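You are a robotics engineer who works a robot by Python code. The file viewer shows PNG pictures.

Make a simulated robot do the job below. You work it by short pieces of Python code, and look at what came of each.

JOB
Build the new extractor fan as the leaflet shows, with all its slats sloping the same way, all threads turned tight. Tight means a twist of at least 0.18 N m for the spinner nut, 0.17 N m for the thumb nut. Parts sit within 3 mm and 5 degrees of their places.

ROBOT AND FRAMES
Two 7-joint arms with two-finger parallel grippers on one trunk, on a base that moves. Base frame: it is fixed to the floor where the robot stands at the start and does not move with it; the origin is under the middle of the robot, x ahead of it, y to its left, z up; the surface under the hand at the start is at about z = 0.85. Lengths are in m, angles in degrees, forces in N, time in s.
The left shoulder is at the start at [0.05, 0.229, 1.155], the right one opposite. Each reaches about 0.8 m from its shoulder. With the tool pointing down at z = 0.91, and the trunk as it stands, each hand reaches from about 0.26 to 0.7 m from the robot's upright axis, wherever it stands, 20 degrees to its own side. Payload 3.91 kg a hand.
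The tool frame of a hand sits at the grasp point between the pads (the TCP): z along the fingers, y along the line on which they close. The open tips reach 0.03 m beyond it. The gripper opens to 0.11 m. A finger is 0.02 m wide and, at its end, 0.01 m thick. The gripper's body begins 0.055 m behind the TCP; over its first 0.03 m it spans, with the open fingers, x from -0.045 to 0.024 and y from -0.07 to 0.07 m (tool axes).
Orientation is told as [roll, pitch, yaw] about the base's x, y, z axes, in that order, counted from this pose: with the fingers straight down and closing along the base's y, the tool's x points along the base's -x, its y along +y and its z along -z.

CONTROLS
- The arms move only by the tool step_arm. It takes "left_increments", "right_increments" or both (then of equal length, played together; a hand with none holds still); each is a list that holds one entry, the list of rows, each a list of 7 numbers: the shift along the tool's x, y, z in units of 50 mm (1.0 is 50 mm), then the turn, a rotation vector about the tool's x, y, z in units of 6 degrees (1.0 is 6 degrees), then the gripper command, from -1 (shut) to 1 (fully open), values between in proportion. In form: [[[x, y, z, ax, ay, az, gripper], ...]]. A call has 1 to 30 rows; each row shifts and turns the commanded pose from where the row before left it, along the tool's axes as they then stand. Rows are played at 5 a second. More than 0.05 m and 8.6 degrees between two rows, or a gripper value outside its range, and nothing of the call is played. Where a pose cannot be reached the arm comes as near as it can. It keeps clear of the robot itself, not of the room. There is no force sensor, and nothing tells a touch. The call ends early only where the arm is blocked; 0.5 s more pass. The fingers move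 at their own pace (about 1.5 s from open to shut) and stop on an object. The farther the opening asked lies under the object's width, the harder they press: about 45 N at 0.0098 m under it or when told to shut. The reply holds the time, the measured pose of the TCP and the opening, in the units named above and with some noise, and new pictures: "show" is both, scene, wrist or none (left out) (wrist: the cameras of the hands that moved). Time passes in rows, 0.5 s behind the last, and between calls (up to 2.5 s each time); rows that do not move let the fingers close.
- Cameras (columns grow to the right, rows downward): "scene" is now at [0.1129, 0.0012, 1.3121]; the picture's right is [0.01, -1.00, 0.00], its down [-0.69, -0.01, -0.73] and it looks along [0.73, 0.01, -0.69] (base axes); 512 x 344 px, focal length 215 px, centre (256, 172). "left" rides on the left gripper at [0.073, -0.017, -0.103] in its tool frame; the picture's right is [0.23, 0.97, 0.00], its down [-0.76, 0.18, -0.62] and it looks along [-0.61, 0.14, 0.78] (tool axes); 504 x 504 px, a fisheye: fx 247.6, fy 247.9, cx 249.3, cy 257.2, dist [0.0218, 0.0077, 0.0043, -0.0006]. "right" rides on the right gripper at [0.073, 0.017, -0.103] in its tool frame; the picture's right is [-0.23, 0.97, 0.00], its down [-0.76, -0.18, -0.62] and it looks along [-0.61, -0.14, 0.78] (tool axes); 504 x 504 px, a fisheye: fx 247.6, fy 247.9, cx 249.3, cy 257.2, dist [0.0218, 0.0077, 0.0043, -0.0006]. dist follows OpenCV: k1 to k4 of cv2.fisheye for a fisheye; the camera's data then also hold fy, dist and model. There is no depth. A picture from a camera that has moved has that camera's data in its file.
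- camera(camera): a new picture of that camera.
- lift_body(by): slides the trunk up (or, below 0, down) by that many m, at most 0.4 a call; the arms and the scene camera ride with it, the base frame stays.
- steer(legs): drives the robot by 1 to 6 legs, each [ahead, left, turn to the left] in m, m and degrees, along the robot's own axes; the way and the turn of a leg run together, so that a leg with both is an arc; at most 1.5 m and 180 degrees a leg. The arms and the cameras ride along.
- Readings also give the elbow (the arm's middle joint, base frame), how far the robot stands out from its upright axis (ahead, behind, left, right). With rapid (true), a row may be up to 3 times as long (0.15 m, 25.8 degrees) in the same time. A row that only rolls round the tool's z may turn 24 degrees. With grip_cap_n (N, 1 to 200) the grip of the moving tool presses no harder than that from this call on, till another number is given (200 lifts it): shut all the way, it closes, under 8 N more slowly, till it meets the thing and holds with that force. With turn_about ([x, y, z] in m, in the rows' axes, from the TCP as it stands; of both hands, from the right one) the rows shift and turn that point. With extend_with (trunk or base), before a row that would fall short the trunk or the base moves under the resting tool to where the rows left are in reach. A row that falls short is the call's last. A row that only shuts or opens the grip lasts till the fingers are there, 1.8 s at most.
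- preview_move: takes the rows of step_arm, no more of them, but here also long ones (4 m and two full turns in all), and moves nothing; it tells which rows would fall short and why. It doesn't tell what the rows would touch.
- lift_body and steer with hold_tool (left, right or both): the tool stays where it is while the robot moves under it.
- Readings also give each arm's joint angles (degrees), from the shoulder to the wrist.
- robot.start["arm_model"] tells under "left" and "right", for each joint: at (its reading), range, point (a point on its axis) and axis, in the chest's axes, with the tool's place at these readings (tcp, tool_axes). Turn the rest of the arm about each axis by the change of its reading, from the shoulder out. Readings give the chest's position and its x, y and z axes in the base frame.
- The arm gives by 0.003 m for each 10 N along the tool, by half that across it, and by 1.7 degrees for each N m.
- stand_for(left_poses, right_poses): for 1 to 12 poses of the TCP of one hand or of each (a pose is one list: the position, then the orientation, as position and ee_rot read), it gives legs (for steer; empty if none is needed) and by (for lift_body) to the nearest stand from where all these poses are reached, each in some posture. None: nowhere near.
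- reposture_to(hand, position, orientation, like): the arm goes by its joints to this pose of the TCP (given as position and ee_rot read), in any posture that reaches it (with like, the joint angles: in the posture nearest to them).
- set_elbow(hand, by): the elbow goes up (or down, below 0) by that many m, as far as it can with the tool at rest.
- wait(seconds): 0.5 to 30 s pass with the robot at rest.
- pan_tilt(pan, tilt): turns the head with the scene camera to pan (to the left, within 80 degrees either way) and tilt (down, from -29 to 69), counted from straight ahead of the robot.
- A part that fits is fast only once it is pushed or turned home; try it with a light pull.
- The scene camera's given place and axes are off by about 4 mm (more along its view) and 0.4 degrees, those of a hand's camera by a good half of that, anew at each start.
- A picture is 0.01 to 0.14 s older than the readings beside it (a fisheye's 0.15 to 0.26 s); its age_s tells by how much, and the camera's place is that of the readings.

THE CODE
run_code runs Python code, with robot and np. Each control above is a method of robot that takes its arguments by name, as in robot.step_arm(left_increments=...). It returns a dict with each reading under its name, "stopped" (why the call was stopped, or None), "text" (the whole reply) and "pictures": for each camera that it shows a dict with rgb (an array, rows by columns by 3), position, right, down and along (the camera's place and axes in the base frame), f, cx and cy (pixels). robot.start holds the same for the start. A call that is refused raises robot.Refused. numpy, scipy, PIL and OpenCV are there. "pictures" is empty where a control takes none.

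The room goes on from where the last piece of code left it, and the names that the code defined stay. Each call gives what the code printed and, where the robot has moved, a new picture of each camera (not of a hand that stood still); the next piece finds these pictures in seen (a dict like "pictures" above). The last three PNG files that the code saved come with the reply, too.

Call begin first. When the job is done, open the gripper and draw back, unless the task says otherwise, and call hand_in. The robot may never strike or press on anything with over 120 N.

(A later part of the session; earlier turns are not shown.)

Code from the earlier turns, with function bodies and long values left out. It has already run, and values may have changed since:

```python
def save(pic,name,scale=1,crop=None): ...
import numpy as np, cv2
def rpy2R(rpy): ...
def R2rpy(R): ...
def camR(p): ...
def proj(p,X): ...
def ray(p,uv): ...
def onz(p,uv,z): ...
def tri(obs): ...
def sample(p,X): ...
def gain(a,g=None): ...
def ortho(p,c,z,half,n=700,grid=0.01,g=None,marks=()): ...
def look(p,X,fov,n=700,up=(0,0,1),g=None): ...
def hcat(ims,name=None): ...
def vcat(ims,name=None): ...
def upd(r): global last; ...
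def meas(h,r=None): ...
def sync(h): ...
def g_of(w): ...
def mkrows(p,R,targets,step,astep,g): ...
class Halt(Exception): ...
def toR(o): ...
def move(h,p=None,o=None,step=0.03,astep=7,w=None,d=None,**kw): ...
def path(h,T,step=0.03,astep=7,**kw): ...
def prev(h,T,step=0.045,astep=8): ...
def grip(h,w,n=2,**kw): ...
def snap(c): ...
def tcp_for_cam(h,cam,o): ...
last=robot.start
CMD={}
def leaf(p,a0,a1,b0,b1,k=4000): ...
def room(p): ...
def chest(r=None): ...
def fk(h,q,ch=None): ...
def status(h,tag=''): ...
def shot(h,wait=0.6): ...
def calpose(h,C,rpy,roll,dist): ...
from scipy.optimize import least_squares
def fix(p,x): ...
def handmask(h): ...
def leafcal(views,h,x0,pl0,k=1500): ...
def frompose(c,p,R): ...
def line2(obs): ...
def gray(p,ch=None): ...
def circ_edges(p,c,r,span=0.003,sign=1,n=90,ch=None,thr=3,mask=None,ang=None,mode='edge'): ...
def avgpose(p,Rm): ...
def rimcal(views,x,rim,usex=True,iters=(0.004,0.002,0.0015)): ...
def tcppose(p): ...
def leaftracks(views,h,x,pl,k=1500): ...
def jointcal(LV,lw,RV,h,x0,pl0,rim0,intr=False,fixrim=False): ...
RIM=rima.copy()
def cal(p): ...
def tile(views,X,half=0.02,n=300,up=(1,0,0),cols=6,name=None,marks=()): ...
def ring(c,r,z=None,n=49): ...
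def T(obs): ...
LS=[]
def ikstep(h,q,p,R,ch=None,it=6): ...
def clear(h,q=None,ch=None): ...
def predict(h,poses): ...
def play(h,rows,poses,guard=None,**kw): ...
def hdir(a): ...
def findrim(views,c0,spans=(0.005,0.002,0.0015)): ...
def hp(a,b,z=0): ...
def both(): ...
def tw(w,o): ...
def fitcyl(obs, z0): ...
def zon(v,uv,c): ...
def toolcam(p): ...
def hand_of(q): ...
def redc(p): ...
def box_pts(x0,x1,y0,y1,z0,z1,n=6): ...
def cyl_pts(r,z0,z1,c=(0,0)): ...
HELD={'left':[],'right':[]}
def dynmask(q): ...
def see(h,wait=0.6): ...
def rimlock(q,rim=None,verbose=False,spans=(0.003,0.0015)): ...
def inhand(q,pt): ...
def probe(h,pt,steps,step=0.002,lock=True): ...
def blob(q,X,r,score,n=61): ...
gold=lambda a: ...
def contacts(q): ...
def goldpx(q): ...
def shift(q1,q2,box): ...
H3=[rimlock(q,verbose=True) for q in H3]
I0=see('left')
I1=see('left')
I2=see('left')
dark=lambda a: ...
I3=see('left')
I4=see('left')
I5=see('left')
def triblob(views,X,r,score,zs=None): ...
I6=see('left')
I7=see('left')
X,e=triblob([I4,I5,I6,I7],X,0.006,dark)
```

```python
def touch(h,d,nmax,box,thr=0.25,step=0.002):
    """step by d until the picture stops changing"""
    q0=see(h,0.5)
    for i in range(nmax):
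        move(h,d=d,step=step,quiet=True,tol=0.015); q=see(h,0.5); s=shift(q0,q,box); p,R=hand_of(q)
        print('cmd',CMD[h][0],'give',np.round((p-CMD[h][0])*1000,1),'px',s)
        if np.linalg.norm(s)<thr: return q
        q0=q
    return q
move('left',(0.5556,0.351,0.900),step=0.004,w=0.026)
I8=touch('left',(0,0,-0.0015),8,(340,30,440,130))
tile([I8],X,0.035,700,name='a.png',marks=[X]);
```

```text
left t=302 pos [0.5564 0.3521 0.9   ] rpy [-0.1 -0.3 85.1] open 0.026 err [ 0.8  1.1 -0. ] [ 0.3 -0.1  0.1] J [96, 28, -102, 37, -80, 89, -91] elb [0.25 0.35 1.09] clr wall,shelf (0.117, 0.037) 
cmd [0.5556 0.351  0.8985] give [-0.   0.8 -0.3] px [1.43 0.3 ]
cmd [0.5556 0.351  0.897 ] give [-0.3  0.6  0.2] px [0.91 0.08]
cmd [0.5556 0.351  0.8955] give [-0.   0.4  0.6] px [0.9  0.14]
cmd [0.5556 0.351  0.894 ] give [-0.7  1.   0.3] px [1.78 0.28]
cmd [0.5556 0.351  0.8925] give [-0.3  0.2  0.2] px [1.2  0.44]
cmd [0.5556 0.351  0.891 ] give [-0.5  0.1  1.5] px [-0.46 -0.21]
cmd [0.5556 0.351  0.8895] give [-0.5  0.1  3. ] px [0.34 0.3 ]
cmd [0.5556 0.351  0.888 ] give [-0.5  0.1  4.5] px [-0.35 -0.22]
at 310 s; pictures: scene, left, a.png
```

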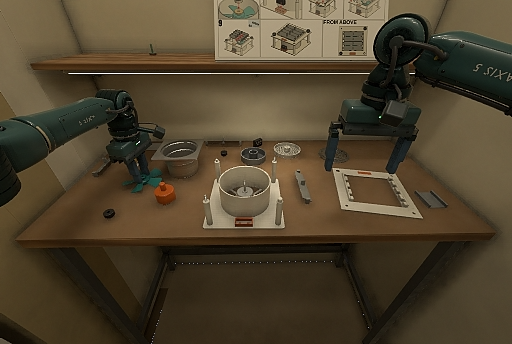

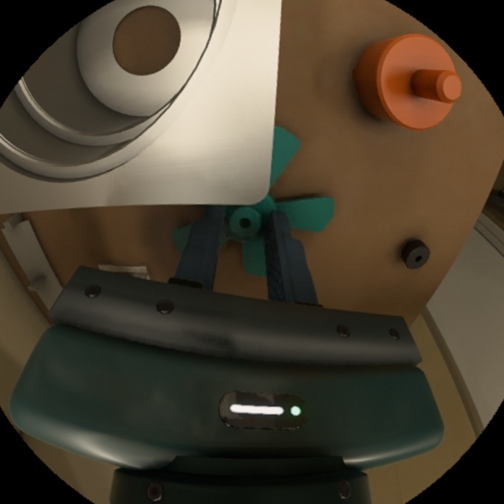

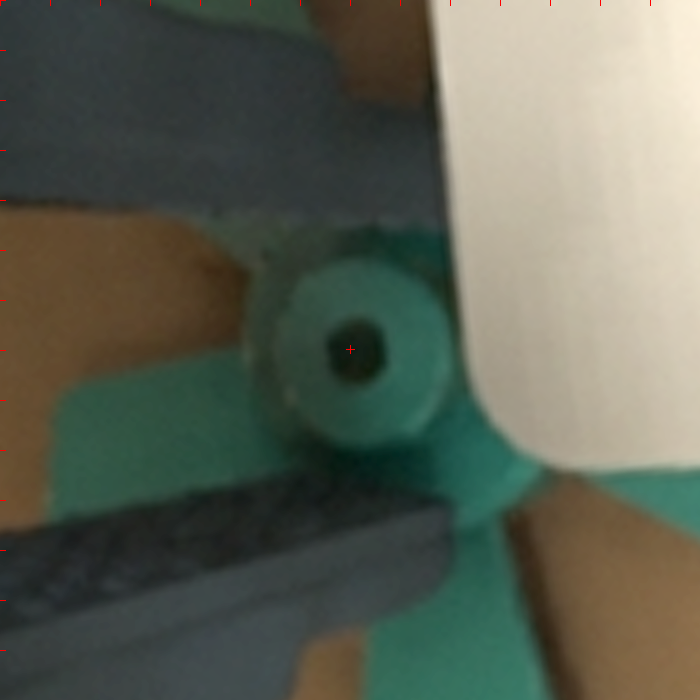

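```python
move('left',(0.5556,0.351,0.8938),step=0.002)
grip('left',0.005,3,grip_cap_n=35); IG0=see('left')
move('left',d=(0,0,0.012),step=0.004)
move('left',d=(-0.055,0.03,0.0),step=0.012)
move('left',d=(0,0,0.10),step=0.02)
IG1=see('left')
zt=hand_of(IG0)[0][2]-0.870; print(zt)
for q in (IG0,IG1): print(blob(toolcam(q),np.array([0,0,zt]),0.006,dark))
tile([toolcam(IG0),toolcam(IG1)],(0,0,zt),0.03,700,up=(-1,0,0),name='a.png',marks=[(0,0,zt),ring((0,0,zt),0.009)]);
```

```text
left t=311 pos [0.5554 0.351  0.8936] rpy [ 0.  -0.3 85.1] open 0.0261 err [-0.2  0.  -0.2] [ 0.3 -0.   0.1] J [95, 28, -102, 37, -80, 88, -91] elb [0.26 0.35 1.09] clr wall,shelf (0.116, 0.044) 
 left t=312 pos [0.5547 0.3508 0.8954] rpy [-0.1 -0.3 85.1] open 0.0185 err [-0.9 -0.2  1.6] [ 0.3 -0.1  0.1] J [95, 28, -102, 37, -80, 88, -91] elb [0.26 0.35 1.09] clr wall,shelf (0.116, 0.043) 
 left t=314 pos [0.5549 0.3508 0.9062] rpy [-0.1 -0.3 85.1] open 0.0185 err [-0.7 -0.2  0.4] [ 0.3 -0.1  0.1] J [96, 28, -102, 36, -80, 89, -91] elb [0.26 0.35 1.09] clr wall,shelf (0.117, 0.035) 
 left t=316 pos [0.5004 0.3818 0.9055] rpy [-0.2 -0.3 85.1] open 0.0185 err [-0.2  0.8 -0.3] [ 0.3 -0.2  0.1] J [100, 44, -105, 60, -80, 87, -84] elb [0.2  0.42 1.11] clr wall,shelf (0.044, 0.081) 
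 left t=317 pos [0.499  0.3828 1.0063] rpy [-0.1 -0.3 85.1] open 0.0185 err [-1.6  1.8  0.5] [ 0.3 -0.1  0.1] J [109, 41, -102, 54, -79, 99, -87] elb [0.2  0.4  1.15] clr wall,shelf (0.057, 0.077) 
0.02472223054979672
[-0.0011  0.0002  0.0247]
[-0.0008  0.0001  0.0247]
at 318 s; pictures: scene, left, a.png
```

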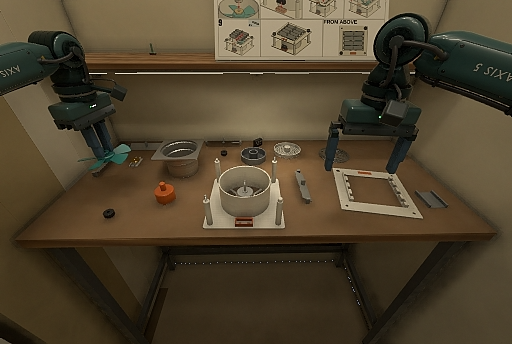

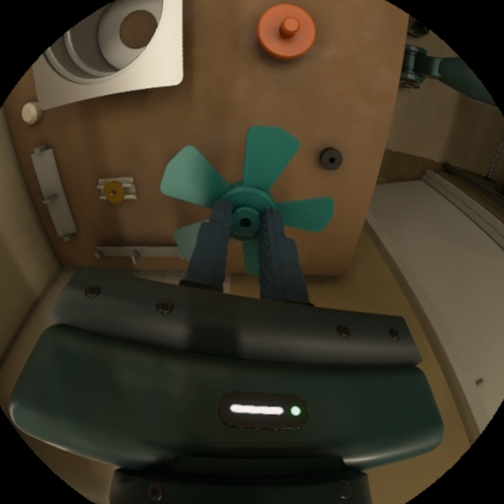

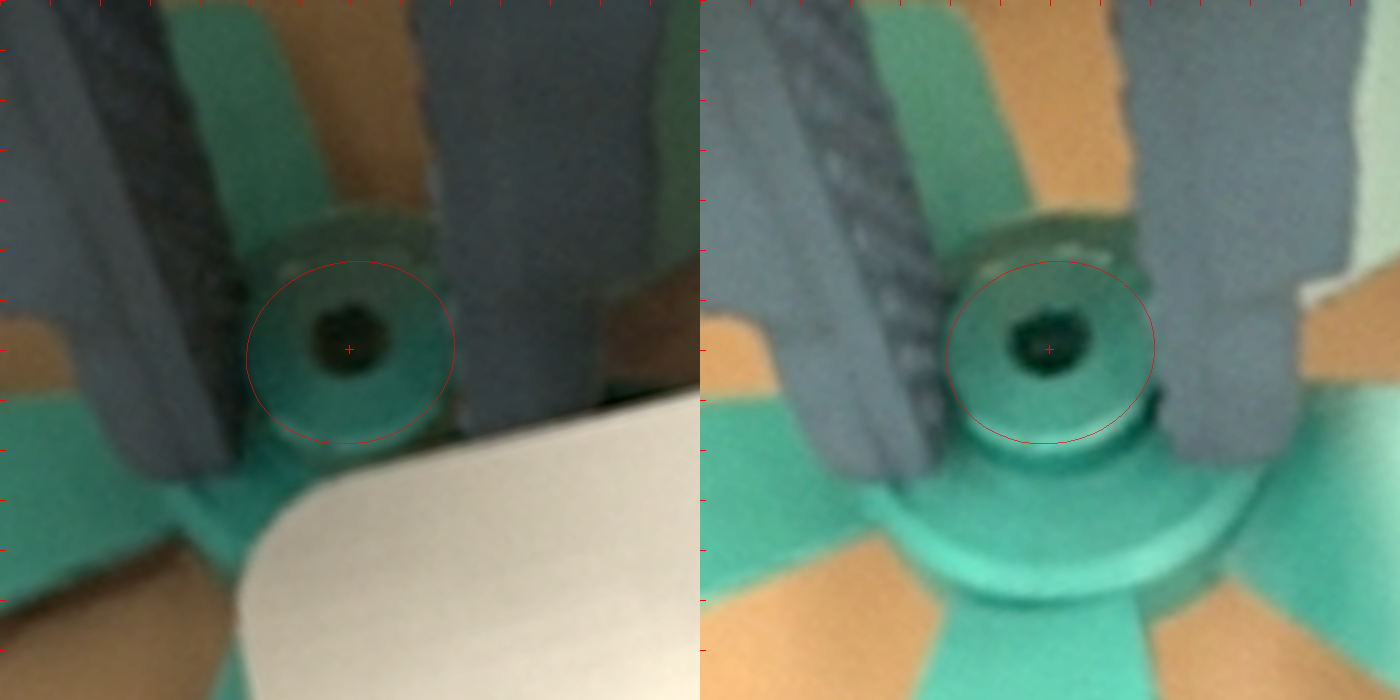

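```python
ih=np.array([-0.0008,0.0001,zt+0.020])   # hole at the impeller's underside, tool frame
HELD['left']=[cyl_pts(0.059,zt+0.005,zt+0.021)]
move('left',(0.50,0.20,1.02),(0,0,40),step=0.025,quiet=True)
move('left',(RIM[0],RIM[1],1.0),(0,0,10),step=0.025)
move('left',(RIM[0],RIM[1],0.918+0.005+ih[2]),step=0.01)
def report(Q,pt,tgt):
    e=inhand(Q,pt); print('part-target mm',np.round((e-tgt)*1000,1),'rpy',R2rpy(hand_of(Q)[1]).round(2)); return e-tgt
Q0=see('left'); report(Q0,ih,hp(0,0,0.918))
Q=rimlock(Q0,verbose=True); report(Q,ih,hp(0,0,0.918))
print([np.round((c-hp(-0.0812,b,0.8535))*1000,1) for c,b in zip(contacts(Q),(0.01,-0.01))])
print([np.round((c-hp(-0.0812,b,0.8535))*1000,1) for c,b in zip(contacts(H3[0]),(0.01,-0.01))])
mk=[hp(a,b,0.9245) for a in(-0.08,0.08) for b in (-0.08,0.08)]
ortho(Q,RIM,0.9205,0.11,900,0,marks=[(RIM[0],RIM[1],RIM[3])]).save('a.png')
```

```text
left t=322 pos [0.4959 0.0392 0.9985] rpy [0.2 0.1 9.9] open 0.0185 err [-0.8  0.3 -1.5] [ 0.2  0.1 -0.1] J [106, 7, -95, 59, -75, 96, -123] elb [0.28 0.24 1.15] clr wall,shelf (0.225, 0.104) 
 left t=323 pos [0.4973 0.0392 0.9663] rpy [ 0.4  0.  10.1] open 0.0185 err [ 0.6  0.3 -1.4] [0.4 0.1 0.1] J [103, 8, -96, 61, -77, 93, -122] elb [0.28 0.25 1.14] clr wall,shelf (0.22, 0.101) 
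part-target mm [1.2 0.8 3.7] rpy [ 0.34 -0.04 10.09]
rimlock shift mm [-0.55 -0.85 -0.02] n 42 med 0.22
part-target mm [0.7 0.  3.7] rpy [ 0.34 -0.04 10.09]
[array([ 0.6,  0.1, -0. ]), array([0.6, 0.1, 0. ])]
[array([ 0. , -0.4, -0. ]), array([ 0.2, -0.3, -0. ])]
at 323 s; pictures: scene, left, a.png
```

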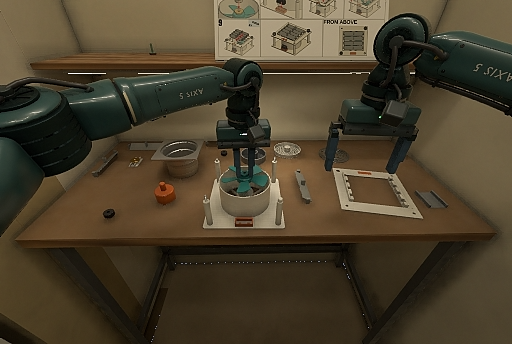

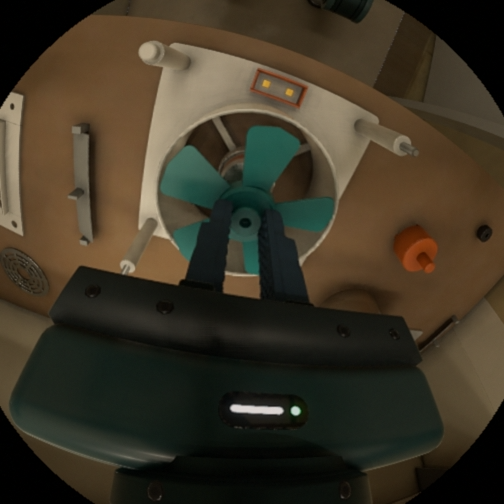

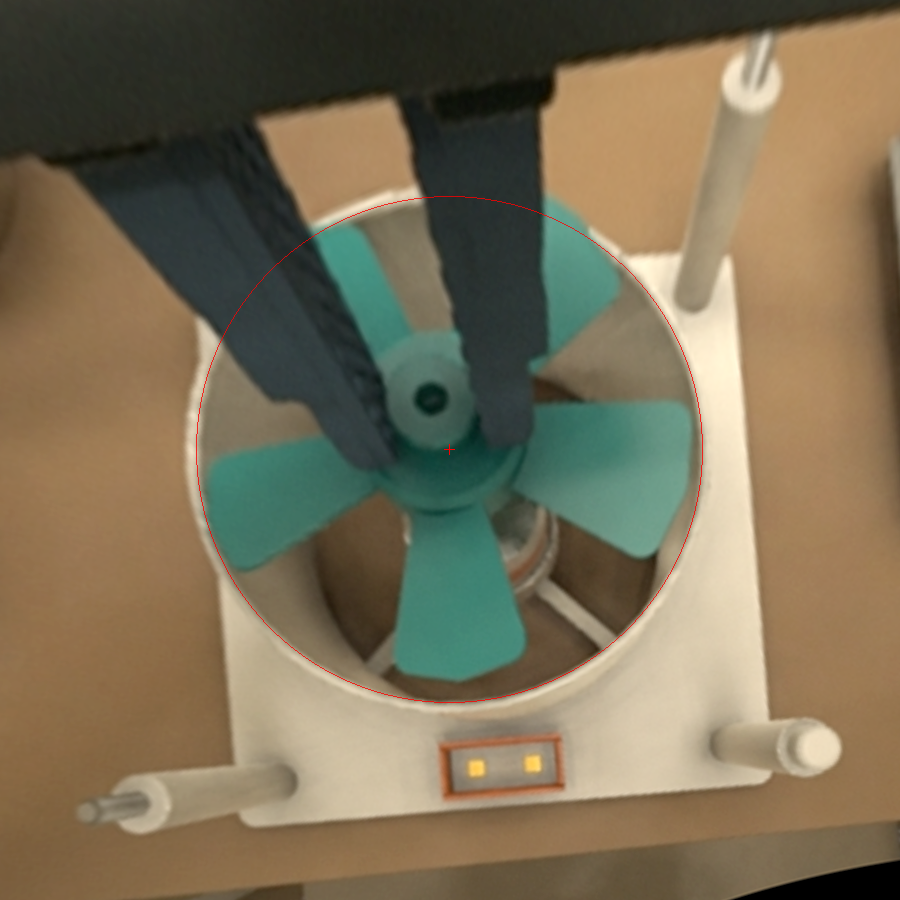

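```python
def probe(h,pt,steps,tgt=None,step=0.002,lock=True,stop=2.5,box=None):
    Qp=None
    for d in steps:
        move(h,d=d,step=step,quiet=True,tol=0.02)
        Q=see(h); Q=rimlock(Q) if lock else Q; p,R=hand_of(Q); e=inhand(Q,pt); t=hp(0,0) if tgt is None else tgt
        g=(p-CMD[h][0])*1000
        print('cmd z %.4f'%CMD[h][0][2],'give',np.round(g,1),'part-tgt',np.round((e[:2]-t[:2])*1000,1),'part z %.4f'%e[2],'rpy',R2rpy(R).round(1),'open',last[h+'_opening'],'' if (box is None or Qp is None) else shift(Qp,Q,box))
        Qp=Qp or Q
        if stop and g[2]>stop: break
    return Q
move('left',o=(-0.2,0,10),d=(-0.0004,0,-0.001),step=0.002,quiet=True)
Q=probe('left',ih,[(0,0,-0.002)]*4+[(0,0,-0.003)]*2,box=(230,128,300,200))
```

```text
cmd z 0.9647 give [ 0.3  0.  -0.5] part-tgt [0.7 0.1] part z 0.9195 rpy [-0.3  0.  10.2] open 0.0185 
cmd z 0.9627 give [ 0.4  0.  -1.1] part-tgt [0.8 0.1] part z 0.9169 rpy [-0.3  0.  10.2] open 0.0185 [-0.14  0.6 ]
cmd z 0.9607 give [ 0.4  0.  -0.8] part-tgt [0.7 0. ] part z 0.9152 rpy [-0.3  0.  10.1] open 0.0184 [-0.14  1.09]
cmd z 0.9587 give [ 0.5  0.  -0.2] part-tgt [0.8 0. ] part z 0.9138 rpy [-0.2  0.1 10.1] open 0.0185 [-0.11  1.49]
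cmd z 0.9557 give [ 0.3 -0.2 -1. ] part-tgt [ 0.7 -0.2] part z 0.9100 rpy [-0.2  0.  10.2] open 0.0185 [0.02 2.86]
cmd z 0.9527 give [ 0.4 -0.3 -0.7] part-tgt [ 0.8 -0.2] part z 0.9073 rpy [-0.2  0.1 10.2] open 0.0184 [0.17 4.55]
at 331 s; pictures: scene, left
```

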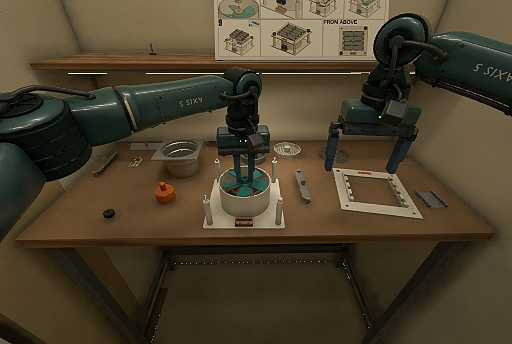

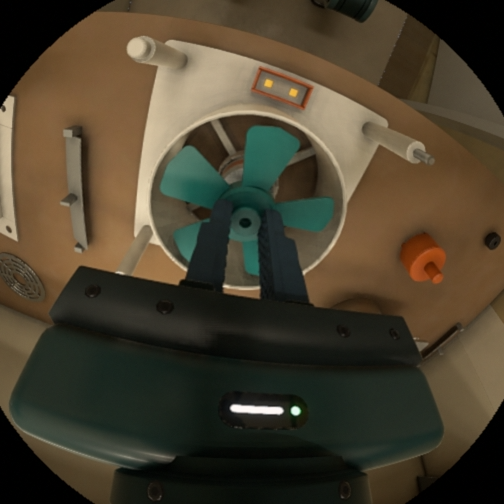

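```python
Q=probe('left',ih,[(-0.0002,0,-0.005)]*3+[(0,0,-0.003)]*2+[(0,0,-0.002)]*5,stop=3.5)
tile([toolcam(IG1),toolcam(Q)],(0,0,zt),0.03,700,up=(-1,0,0),name='a.png',marks=[(0,0,zt),ring((0,0,zt),0.009)]);
```

```text
cmd z 0.9477 give [-0.1 -0.2  0.2] part-tgt [-0.  -0.1] part z 0.9032 rpy [-0.2  0.1 10.2] open 0.0185 
cmd z 0.9427 give [ 0.1 -0.3 -0. ] part-tgt [ 0.1 -0.2] part z 0.8980 rpy [-0.3  0.1 10.2] open 0.0185 
cmd z 0.9377 give [ 0.1 -0.3  0. ] part-tgt [-0.1 -0.3] part z 0.8930 rpy [-0.2 -0.  10.2] open 0.0185 
cmd z 0.9347 give [ 0.2 -0.3 -0.1] part-tgt [-0.1 -0.3] part z 0.8899 rpy [-0.3  0.1 10.1] open 0.0185 
cmd z 0.9317 give [ 0.2 -0.2 -0.2] part-tgt [-0.1 -0.2] part z 0.8868 rpy [-0.3  0.1 10.1] open 0.0185 
cmd z 0.9297 give [ 0.2 -0.3  0.7] part-tgt [-0.  -0.3] part z 0.8857 rpy [-0.2 -0.  10.1] open 0.0185 
cmd z 0.9277 give [ 0.1 -0.3  2.7] part-tgt [ 0.  -0.2] part z 0.8857 rpy [-0.2 -0.1 10.2] open 0.0185 
cmd z 0.9257 give [ 0.1 -0.3  4.7] part-tgt [ 0.  -0.3] part z 0.8857 rpy [-0.3 -0.1 10.2] open 0.0185
at 341 s; pictures: scene, left, a.png
```

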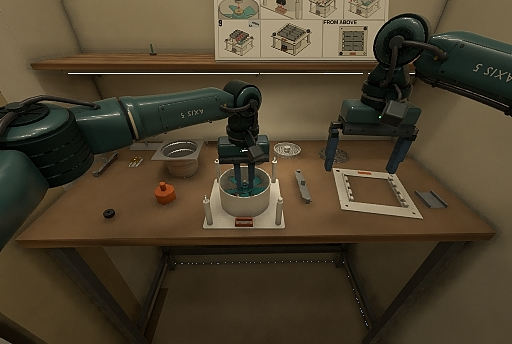

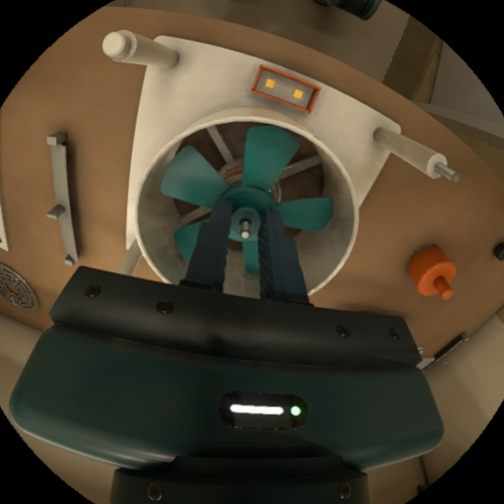

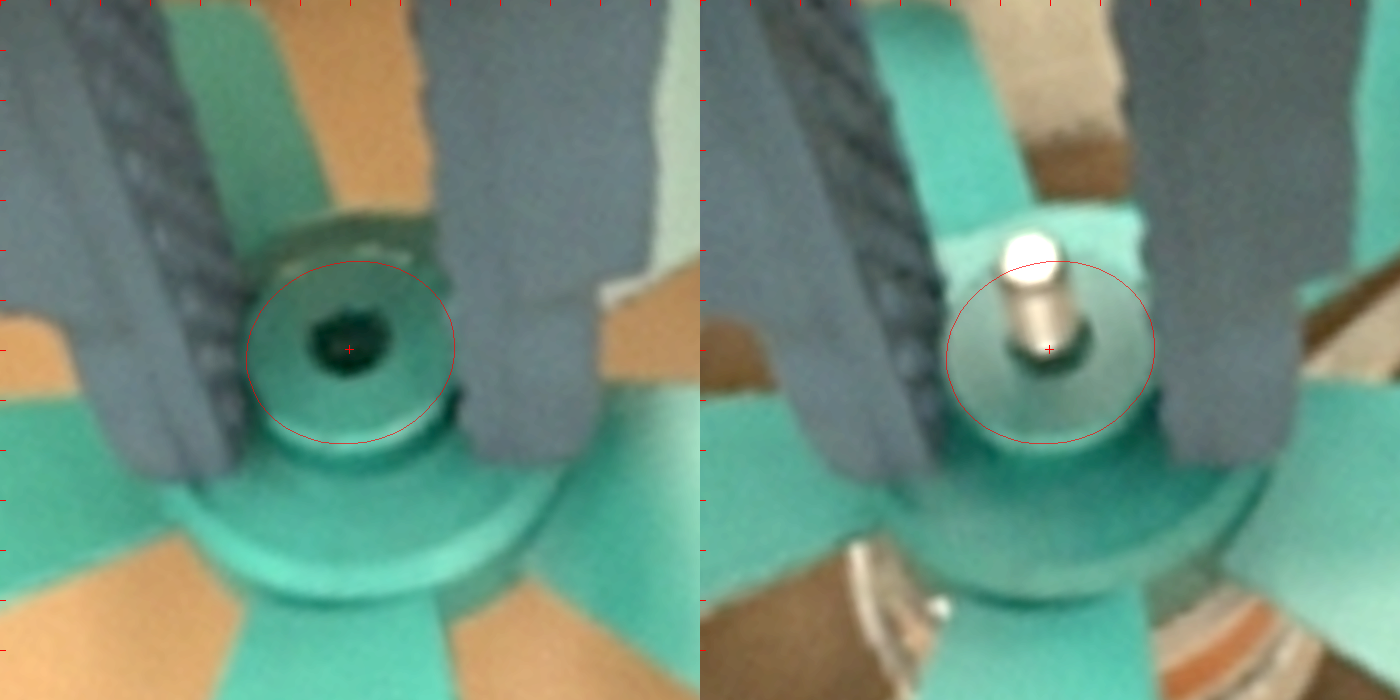

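```python
Qa=probe('left',ih,[(0,0,-0.003)],stop=None)
Q=probe('left',ih,[(0,0,0.008),(0,0,0.002),(0,0,0.002)],stop=None,box=(250,65,325,112),lock=False)
print('slat',shift(Qa,Q,(30,120,100,280)),'socket',shift(Qa,Q,(250,65,325,112)))
Q=probe('left',ih,[(0,0,-0.004),(0,0,-0.004)],stop=None)
```

```text
cmd z 0.9227 give [ 0.1 -0.4  7.6] part-tgt [ 0.  -0.3] part z 0.8856 rpy [-0.3 -0.2 10.1] open 0.0185 
cmd z 0.9307 give [ 0.3  0.  -0.5] part-tgt [0.  0.1] part z 0.8855 rpy [-0.2  0.1 10.1] open 0.0185 
cmd z 0.9327 give [-0.   0.5 -1.5] part-tgt [-0.3  0.5] part z 0.8865 rpy [-0.3  0.  10.1] open 0.0185 [-0.37 -0.4 ]
cmd z 0.9347 give [ 0.6  0.5 -1.6] part-tgt [0.4 0.6] part z 0.8884 rpy [-0.3 -0.  10.1] open 0.0185 [-0.75 -0.38]
slat [ 2.39 -1.13] socket [-1.21 -0.23]
cmd z 0.9307 give [ 0.6 -0.3  0.3] part-tgt [ 0.4 -0.2] part z 0.8863 rpy [-0.3  0.  10.1] open 0.0185 
cmd z 0.9267 give [ 0.5 -0.4  3.6] part-tgt [ 0.4 -0.3] part z 0.8856 rpy [-0.2 -0.1 10.1] open 0.0185
at 349 s; pictures: scene
```

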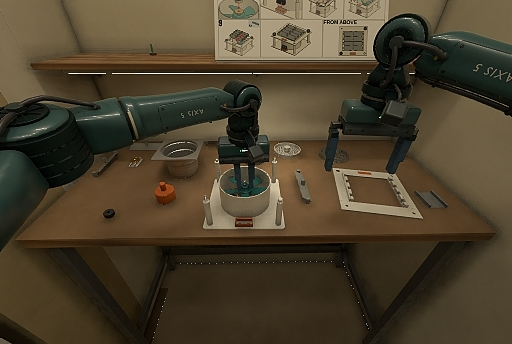

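```python
move('left',d=(0,0,0.0035),step=0.002,quiet=True)
grip('left',0.035,3); HELD['left']=[]
move('left',d=(0,0,0.05),step=0.015,quiet=True); grip('left',0.09,2,quiet=True)
def survey(h,poses):
    V=[]
    for p,o in poses:
        move(h,hp(*p),o,astep=8,quiet=True); V.append(see(h))
    RIM[:2]=findrim(V,RIM); return [rimlock(q,verbose=True) for q in V]
H4=survey('left',[((0.015,0,0.98),(0,0,10)),((0,0.01,0.97),(0,-25,60)),((-0.01,0.01,0.98),(0,0,140))])
vs=tile(H4,hp(0,0,0.905),0.03,640,name='a.png',marks=[hp(0,0,0.918),ring(hp(0,0,0.905),0.0095)])
```

```text
left t=350 pos [0.4954 0.0399 0.9301] rpy [-0.3  0.1 10.1] open 0.0352 err [-0.3  1.  -0.1] [-0.1  0.1  0.1] J [100, 9, -97, 64, -79, 89, -121] elb [0.28 0.25 1.12] clr wall,shelf (0.214, 0.105) 
rim [0.4963 0.0391] med 0.3 [87, 88, 87]
rimlock shift mm [-0.52 -0.87  1.11] n 124 med 0.11
rimlock shift mm [-0.23 -0.58  1.79] n 136 med 0.19
rimlock shift mm [0.44 0.02 0.61] n 125 med 0.19
at 360 s; pictures: scene, left, a.png
```

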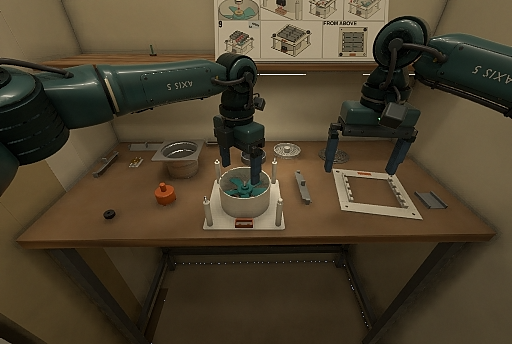

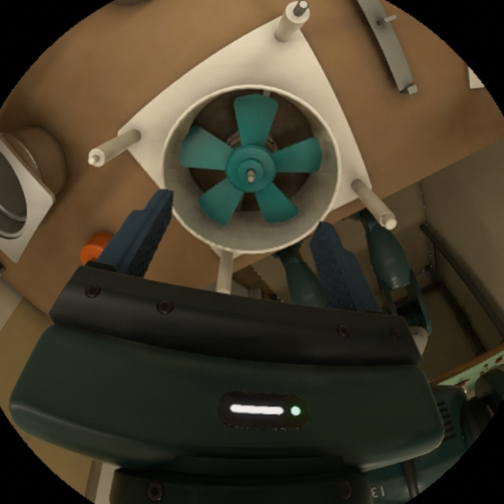

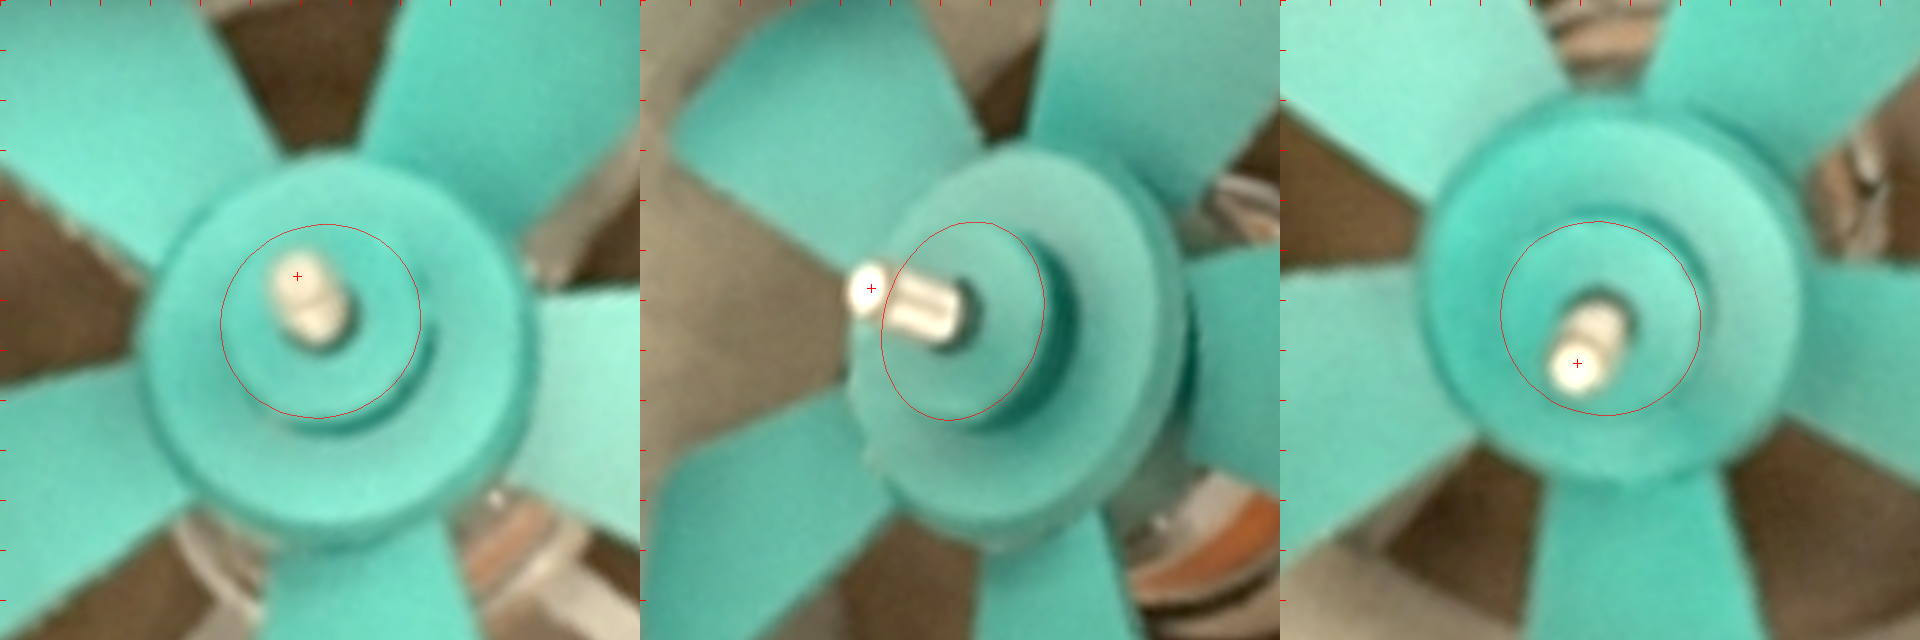

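```python
move('right',(0.385,-0.18,1.05),(0,0,0))
move('left',(0.50,0.12,1.0),(0,0,60),astep=8,quiet=True)
move('left',(0.51,0.36,0.99),(0,0,20),step=0.025)
o=(0,-20,15); move('left',tw((0.50,0.405,1.08),o),o,step=0.015)
upd(robot.set_elbow(hand='left',by=-0.04)); status('left')
W0=see('left')
upd(robot.steer(legs=[[0.075,0,0]])); both()
W1=see('left')
vs=tile([W0,W1,IG1],(0.653,0.430,0.86),0.03,640,name='a.png')
```

```text
right t=361 pos [ 0.3854 -0.1823  1.0498] rpy [-0.1 -0.2  0.3] open 0.1094 err [ 0.4 -2.3 -0.2] [-0.1 -0.2  0.3] J [110, 44, -85, 103, -71, 105, -113] elb [ 0.25 -0.44  1.16] clr wall,shelf (0.058, 0.244) 
 left t=366 pos [0.5092 0.3616 0.9879] rpy [-0.1  0.1 20.2] open 0.0902 err [-0.8  1.6 -2.1] [-0.1  0.1  0.2] J [105, 39, -97, 54, -82, 99, -149] elb [0.22 0.4  1.13] clr wall,shelf (0.066, 0.065) 
 left t=368 pos [0.562  0.4218 0.9014] rpy [  0.2 -20.1  15. ] open 0.0902 err [-0.8 -0.  -0.1] [ 0.2 -0.   0.1] J [95, 45, -97, 57, -93, 70, -156] elb [0.2  0.42 1.09] clr wall,shelf (0.04, 0.085) 
 left t=369 pos [0.5624 0.422  0.9015] rpy [  0.2 -20.1  15. ] open 0.0902 err [-0.4  0.2  0. ] [ 0.2 -0.   0.1] J [85, 45, -77, 57, -106, 77, -158] elb [0.2  0.42 1.06] clr wall,shelf (0.04, 0.084) 
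 left t=371 pos [0.6363 0.4279 0.9023] rpy [  0.2 -20.1  15. ] open 0.0902 err [0. 0. 0.] [0. 0. 0.] J [85, 45, -77, 57, -106, 77, -158] elb [0.28 0.43 1.05] clr wall,shelf (0.041, 0.031) 
 right t=371 pos [ 0.4618 -0.1758  1.0486] rpy [ 0.   0.  -0.2] open 0.1094 err [0. 0. 0.] [0. 0. 0.] J [111, 44, -86, 103, -70, 105, -113] elb [ 0.33 -0.44  1.16] clr wall,shelf (0.06, 0.172) 
base [0.026, -0.0276, 4.2] chest [0.0249, -0.0257, 1.0699] [0.673, 0.295, 0.497, 0.492] {} None
at 372 s; pictures: scene, right, left, a.png
```

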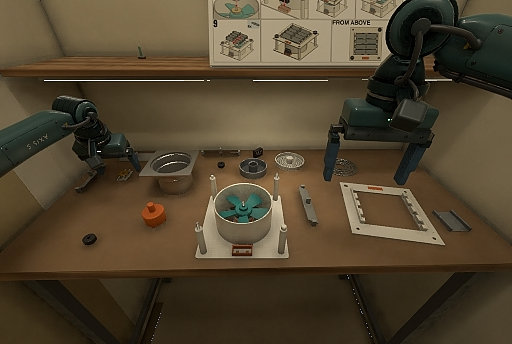

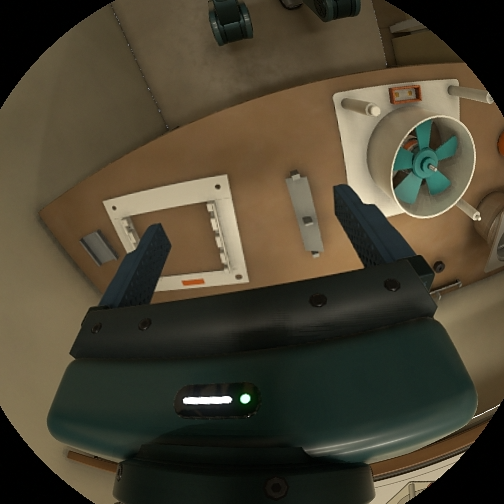

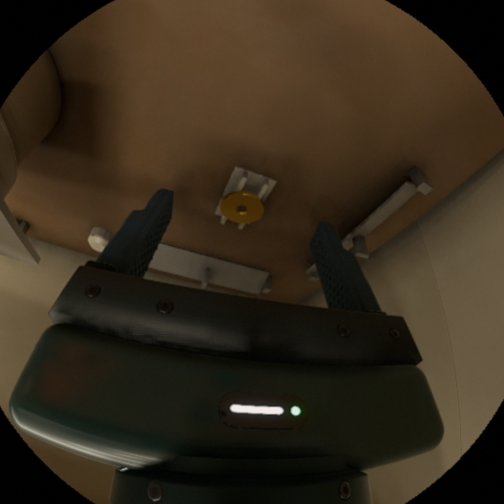

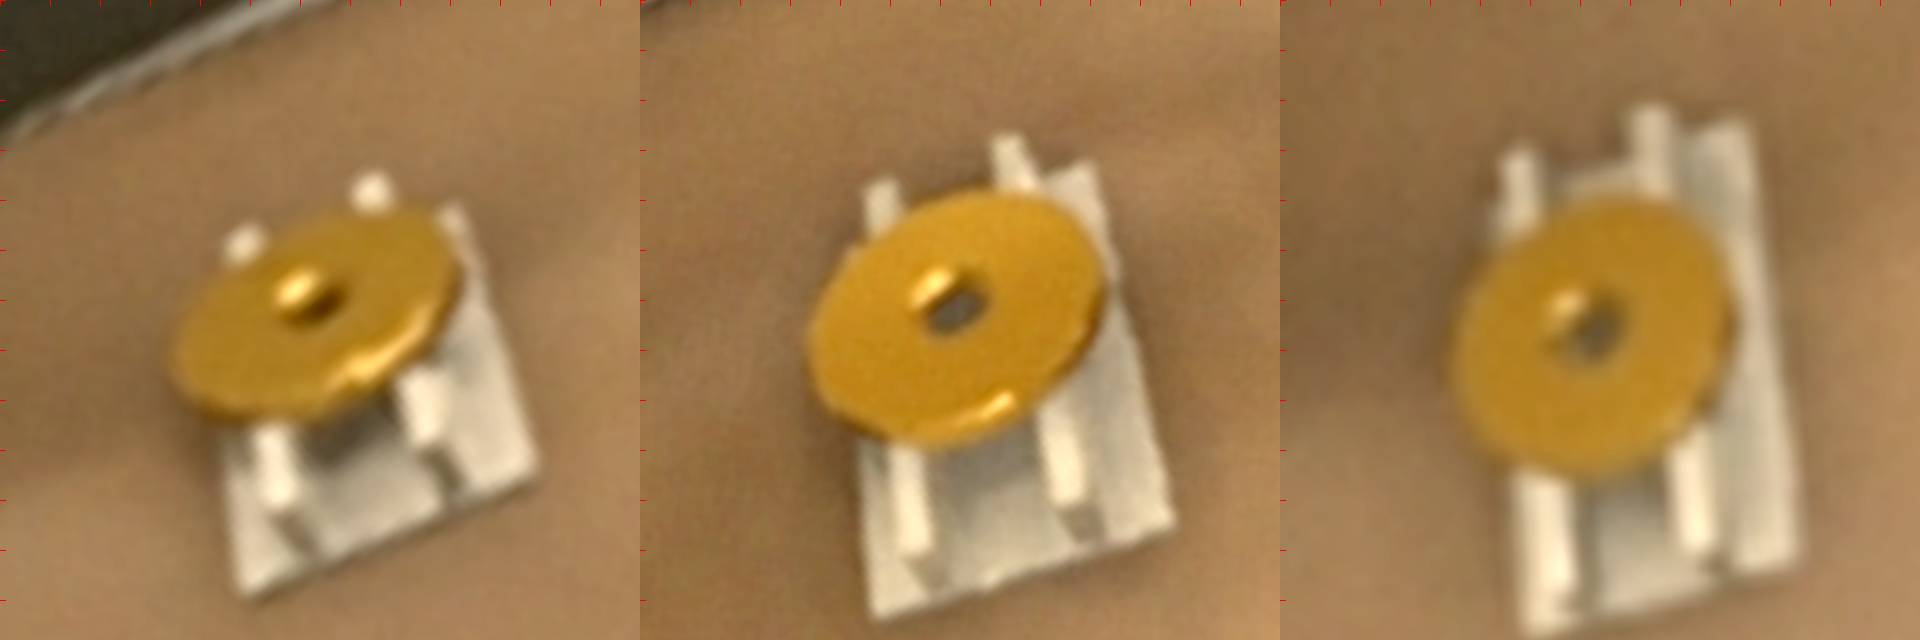

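```python
yel=lambda a:(a[...,0]-a[...,2])/(a.sum(2)+30)
def disc(q,c,r,ch,sign,span=0.003,mask=None,ang=None,thr=3):
    c=np.array(c,float)
    for sp in (span,0.0012):
        e=circ_edges(q,c,r,sp,sign,ch=ch,mask=mask,ang=ang,thr=thr,n=72)
        s=least_squares(lambda z:(np.linalg.norm(onz(q,e,c[2])[:,:2]-z[:2],axis=1)-z[2])*1000,np.r_[c[:2],r],loss='soft_l1',f_scale=0.2,x_scale=1e-3)
        c[:2]=s.x[:2]; r=s.x[2]
    return c,r
WY=(0.3,0.7,-1)
def tridisc(views,X,r,ch,sign,**k):
    X=np.array(X,float)
    for it in range(3):
        D=[disc(q,X,r,ch,sign,**k) for q in views]; X,e=tri([(q,proj(q,d[0])) for q,d in zip(views,D)])
    print(X,e,[round(d[1],4) for d in D]); return X
WX=tridisc([W0,W1,IG1,LS[1]],(0.653,0.430,0.861),0.0135,WY,-1)
grip('left',0.04,2,quiet=True)
move('left',tw((0.583,0.421,1.083),(0,-10,15)),(0,-10,15),step=0.008)
upd(robot.steer(legs=[[0.05,-0.005,0]])); both()
W2=see('left'); WX=tridisc([W0,W1,W2,IG1,LS[1]],WX,0.0135,WY,-1)
vs=tile([W2],WX,0.03,640,name='a.png',marks=[ring(WX,0.0135)])
```

```text
[0.651  0.4294 0.8631] [0.33, 0.65, 0.78, 0.67] [np.float64(0.0148), np.float64(0.0147), np.float64(0.0142), np.float64(0.0144)]
 left t=375 pos [0.6139 0.429  0.8951] rpy [ 0.  -9.9 15. ] open 0.04 err [-1.  -0.5 -0.8] [-0.   0.1  0. ] J [86, 43, -77, 52, -102, 86, -161] elb [0.29 0.42 1.06] clr wall,shelf (0.048, 0.024) 
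 left t=376 pos [0.6636 0.4286 0.8938] rpy [ 0.1 -9.9 15. ] open 0.04 err [0. 0. 0.] [0. 0. 0.] J [86, 43, -77, 52, -102, 86, -161] elb [0.33 0.42 1.05] clr wall,shelf (0.053, 0.013) 
 right t=376 pos [ 0.5094 -0.1767  1.0481] rpy [ 0.   0.  -0.2] open 0.1094 err [0. 0. 0.] [0. 0. 0.] J [111, 44, -86, 103, -70, 105, -113] elb [ 0.38 -0.44  1.16] clr wall,shelf (0.055, 0.126) 
base [0.0753, -0.0267, 4.7] chest [0.0755, -0.0264, 1.0694] [0.658, 0.295, 0.489, 0.492] {} None
[0.6507 0.4293 0.8632] [0.36, 0.76, 0.5, 0.66, 0.76] [np.float64(0.0148), np.float64(0.0147), np.float64(0.0144), np.float64(0.0142), np.float64(0.0144)]
at 377 s; pictures: scene, right, left, a.png
```

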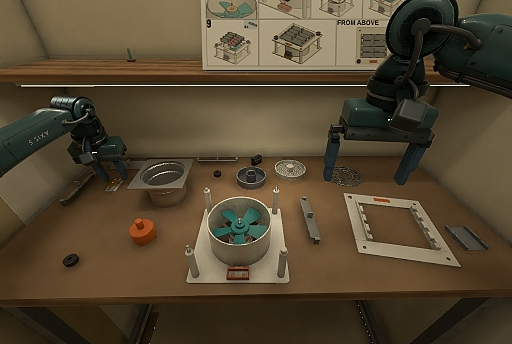

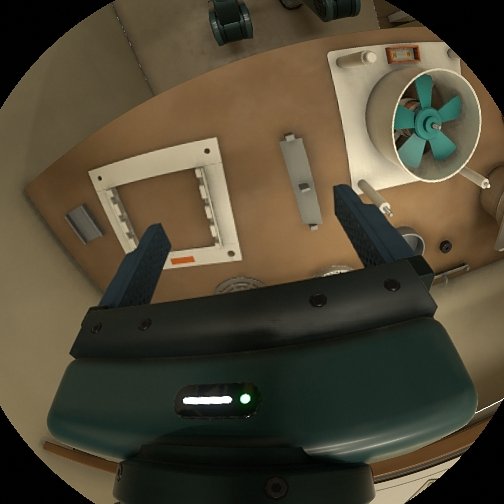

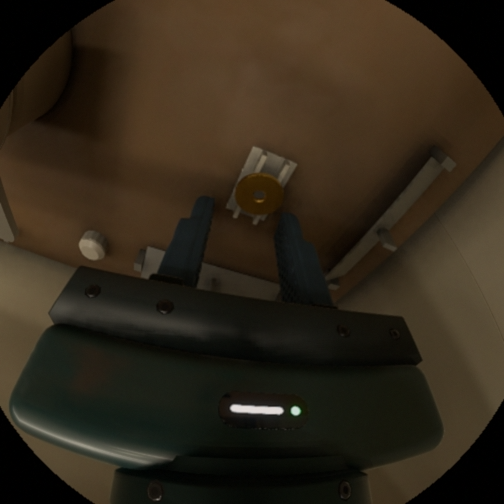

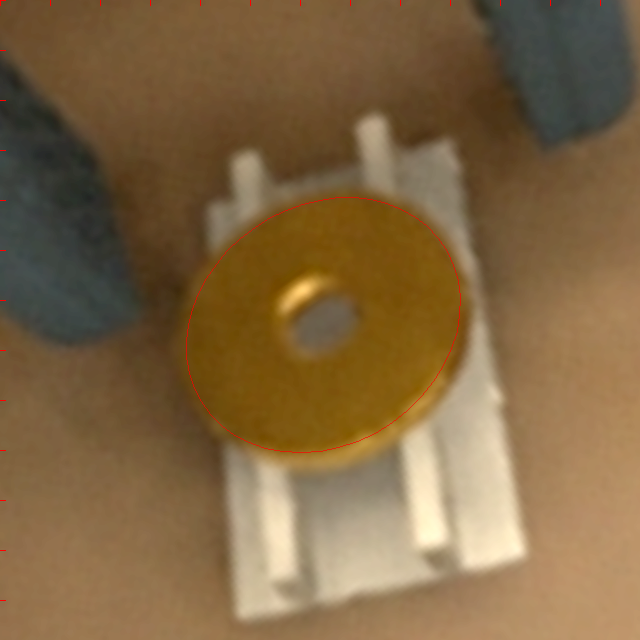

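```python
move('left',(0.6512,0.4293,0.894),(0,0,13),step=0.004,astep=3,guard=[0.02,0.008])
W3=see('left'); c,r=disc(W3,WX,0.0143,WY,-1,mask=dynmask(W3)); p,R=hand_of(W3); print(c,r,p,R.T@(c-p))
if np.linalg.norm((c-p)[:2])<0.004:
    move('left',d=np.r_[(c-p)[:2],0.8885-p[2]],step=0.003)
    W4=see('left'); c,r=disc(W4,WX,0.0143,WY,-1,mask=dynmask(W4)); p,R=hand_of(W4); print(c,r,p,R.T@(c-p))
    vs=tile([W4],WX,0.03,640,name='a.png',marks=[ring(c,0.014)])
```

```text
left t=378 pos [0.651  0.4285 0.8951] rpy [-0.3 -0.3 13.1] open 0.04 err [-0.2 -0.8  1.1] [-0.2 -0.4  0.1] J [87, 37, -78, 40, -99, 95, -169] elb [0.36 0.4  1.06] clr wall,shelf (0.077, 0.011) 
[0.6517 0.4296 0.8632] 0.014476529020673487 [0.6514 0.4287 0.895 ] [-0.0004  0.0009  0.0317]
 left t=380 pos [0.6521 0.43   0.8882] rpy [-0.3 -0.4 13.2] open 0.04 err [ 0.6 -0.2  0.7] [-0.2 -0.5  0.2] J [87, 37, -78, 40, -99, 94, -170] elb [0.35 0.4  1.06] clr wall,shelf (0.078, 0.018) 
[0.6518 0.4288 0.8632] 0.014500130165773433 [0.652  0.4295 0.8874] [ 0.0005 -0.0006  0.0241]
at 380 s; pictures: scene, left, a.png
```

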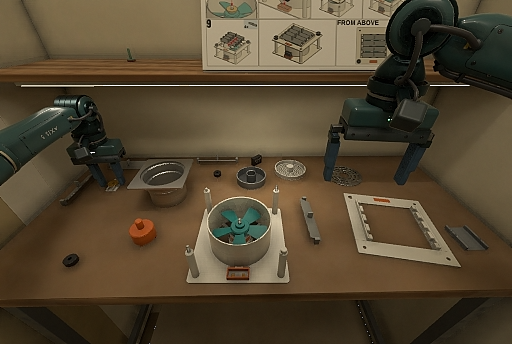

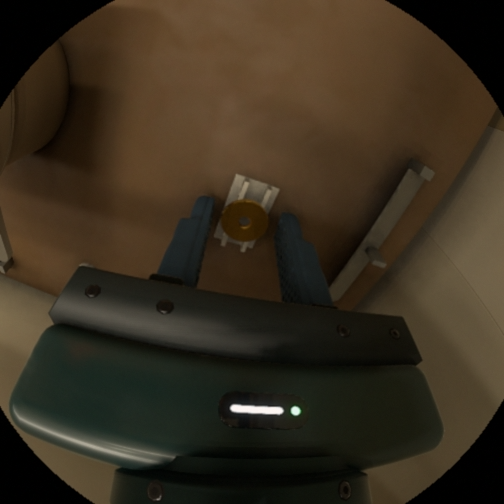

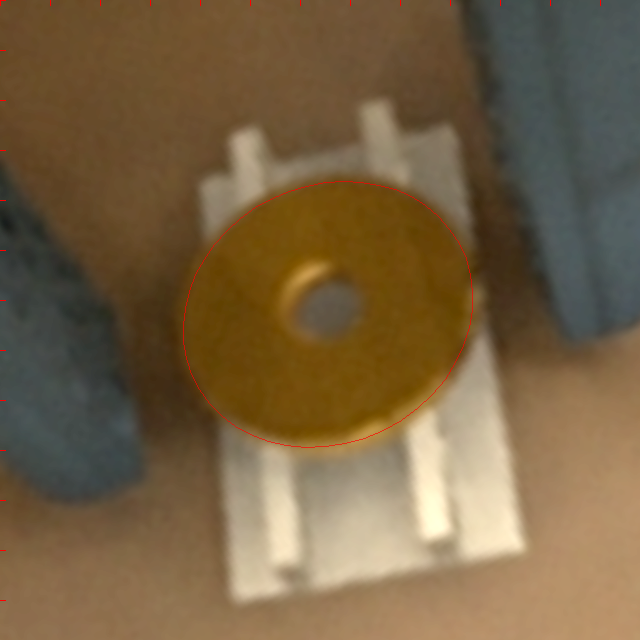

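```python
grip('left',0.015,3,grip_cap_n=20); WG0=see('left'); zw=hand_of(WG0)[0][2]-WX[2]
move('left',d=(0,0,0.006),step=0.002,guard=[0.02,0.008]); WG1=see('left')
o=(0,-15,15); move('left',tw((0.635,0.42,1.083),o),o,step=0.006,astep=3,guard=[0.02,0.008]); WG2=see('left')
for q in (WG0,WG1,WG2): print(disc(toolcam(q),(0,0,zw),0.0143,WY,-1,ang=np.r_[-50:50:4,130:230:4]))
tile([toolcam(q) for q in (WG0,WG1,WG2)],(0,0,zw),0.035,600,up=(-1,0,0),name='a.png',marks=[(0,0,zw),ring((0,0,zw),0.014)]);
```

```text
left t=382 pos [0.6522 0.4297 0.8883] rpy [-0.3 -0.4 13.2] open 0.028 err [ 0.7 -0.5  0.8] [-0.2 -0.5  0.2] J [87, 37, -78, 40, -99, 94, -170] elb [0.35 0.4  1.06] clr wall,shelf (0.078, 0.018) 
 left t=384 pos [0.6512 0.4311 0.8949] rpy [-0.3 -0.3 13.2] open 0.028 err [-0.3  0.9  1.4] [-0.2 -0.4  0.2] J [88, 37, -78, 39, -99, 94, -170] elb [0.35 0.39 1.07] clr wall,shelf (0.079, 0.011) 
 left t=386 pos [0.6842 0.4312 0.9007] rpy [ -0.2 -15.   15. ] open 0.028 err [ 1.7 -1.5  1.2] [-0.2 -0.  -0.1] J [86, 42, -77, 50, -103, 81, -162] elb [0.34 0.41 1.06] clr wall,shelf (0.057, 0.012) 
(array([ 0.0004, -0.0003,  0.0242]), np.float64(0.014591561394313553))
(array([ 0.0004, -0.0002,  0.0242]), np.float64(0.01477084809567341))
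(array([ 0.0004, -0.0002,  0.0242]), np.float64(0.014888387284118487))
at 386 s; pictures: scene, left, a.png
```

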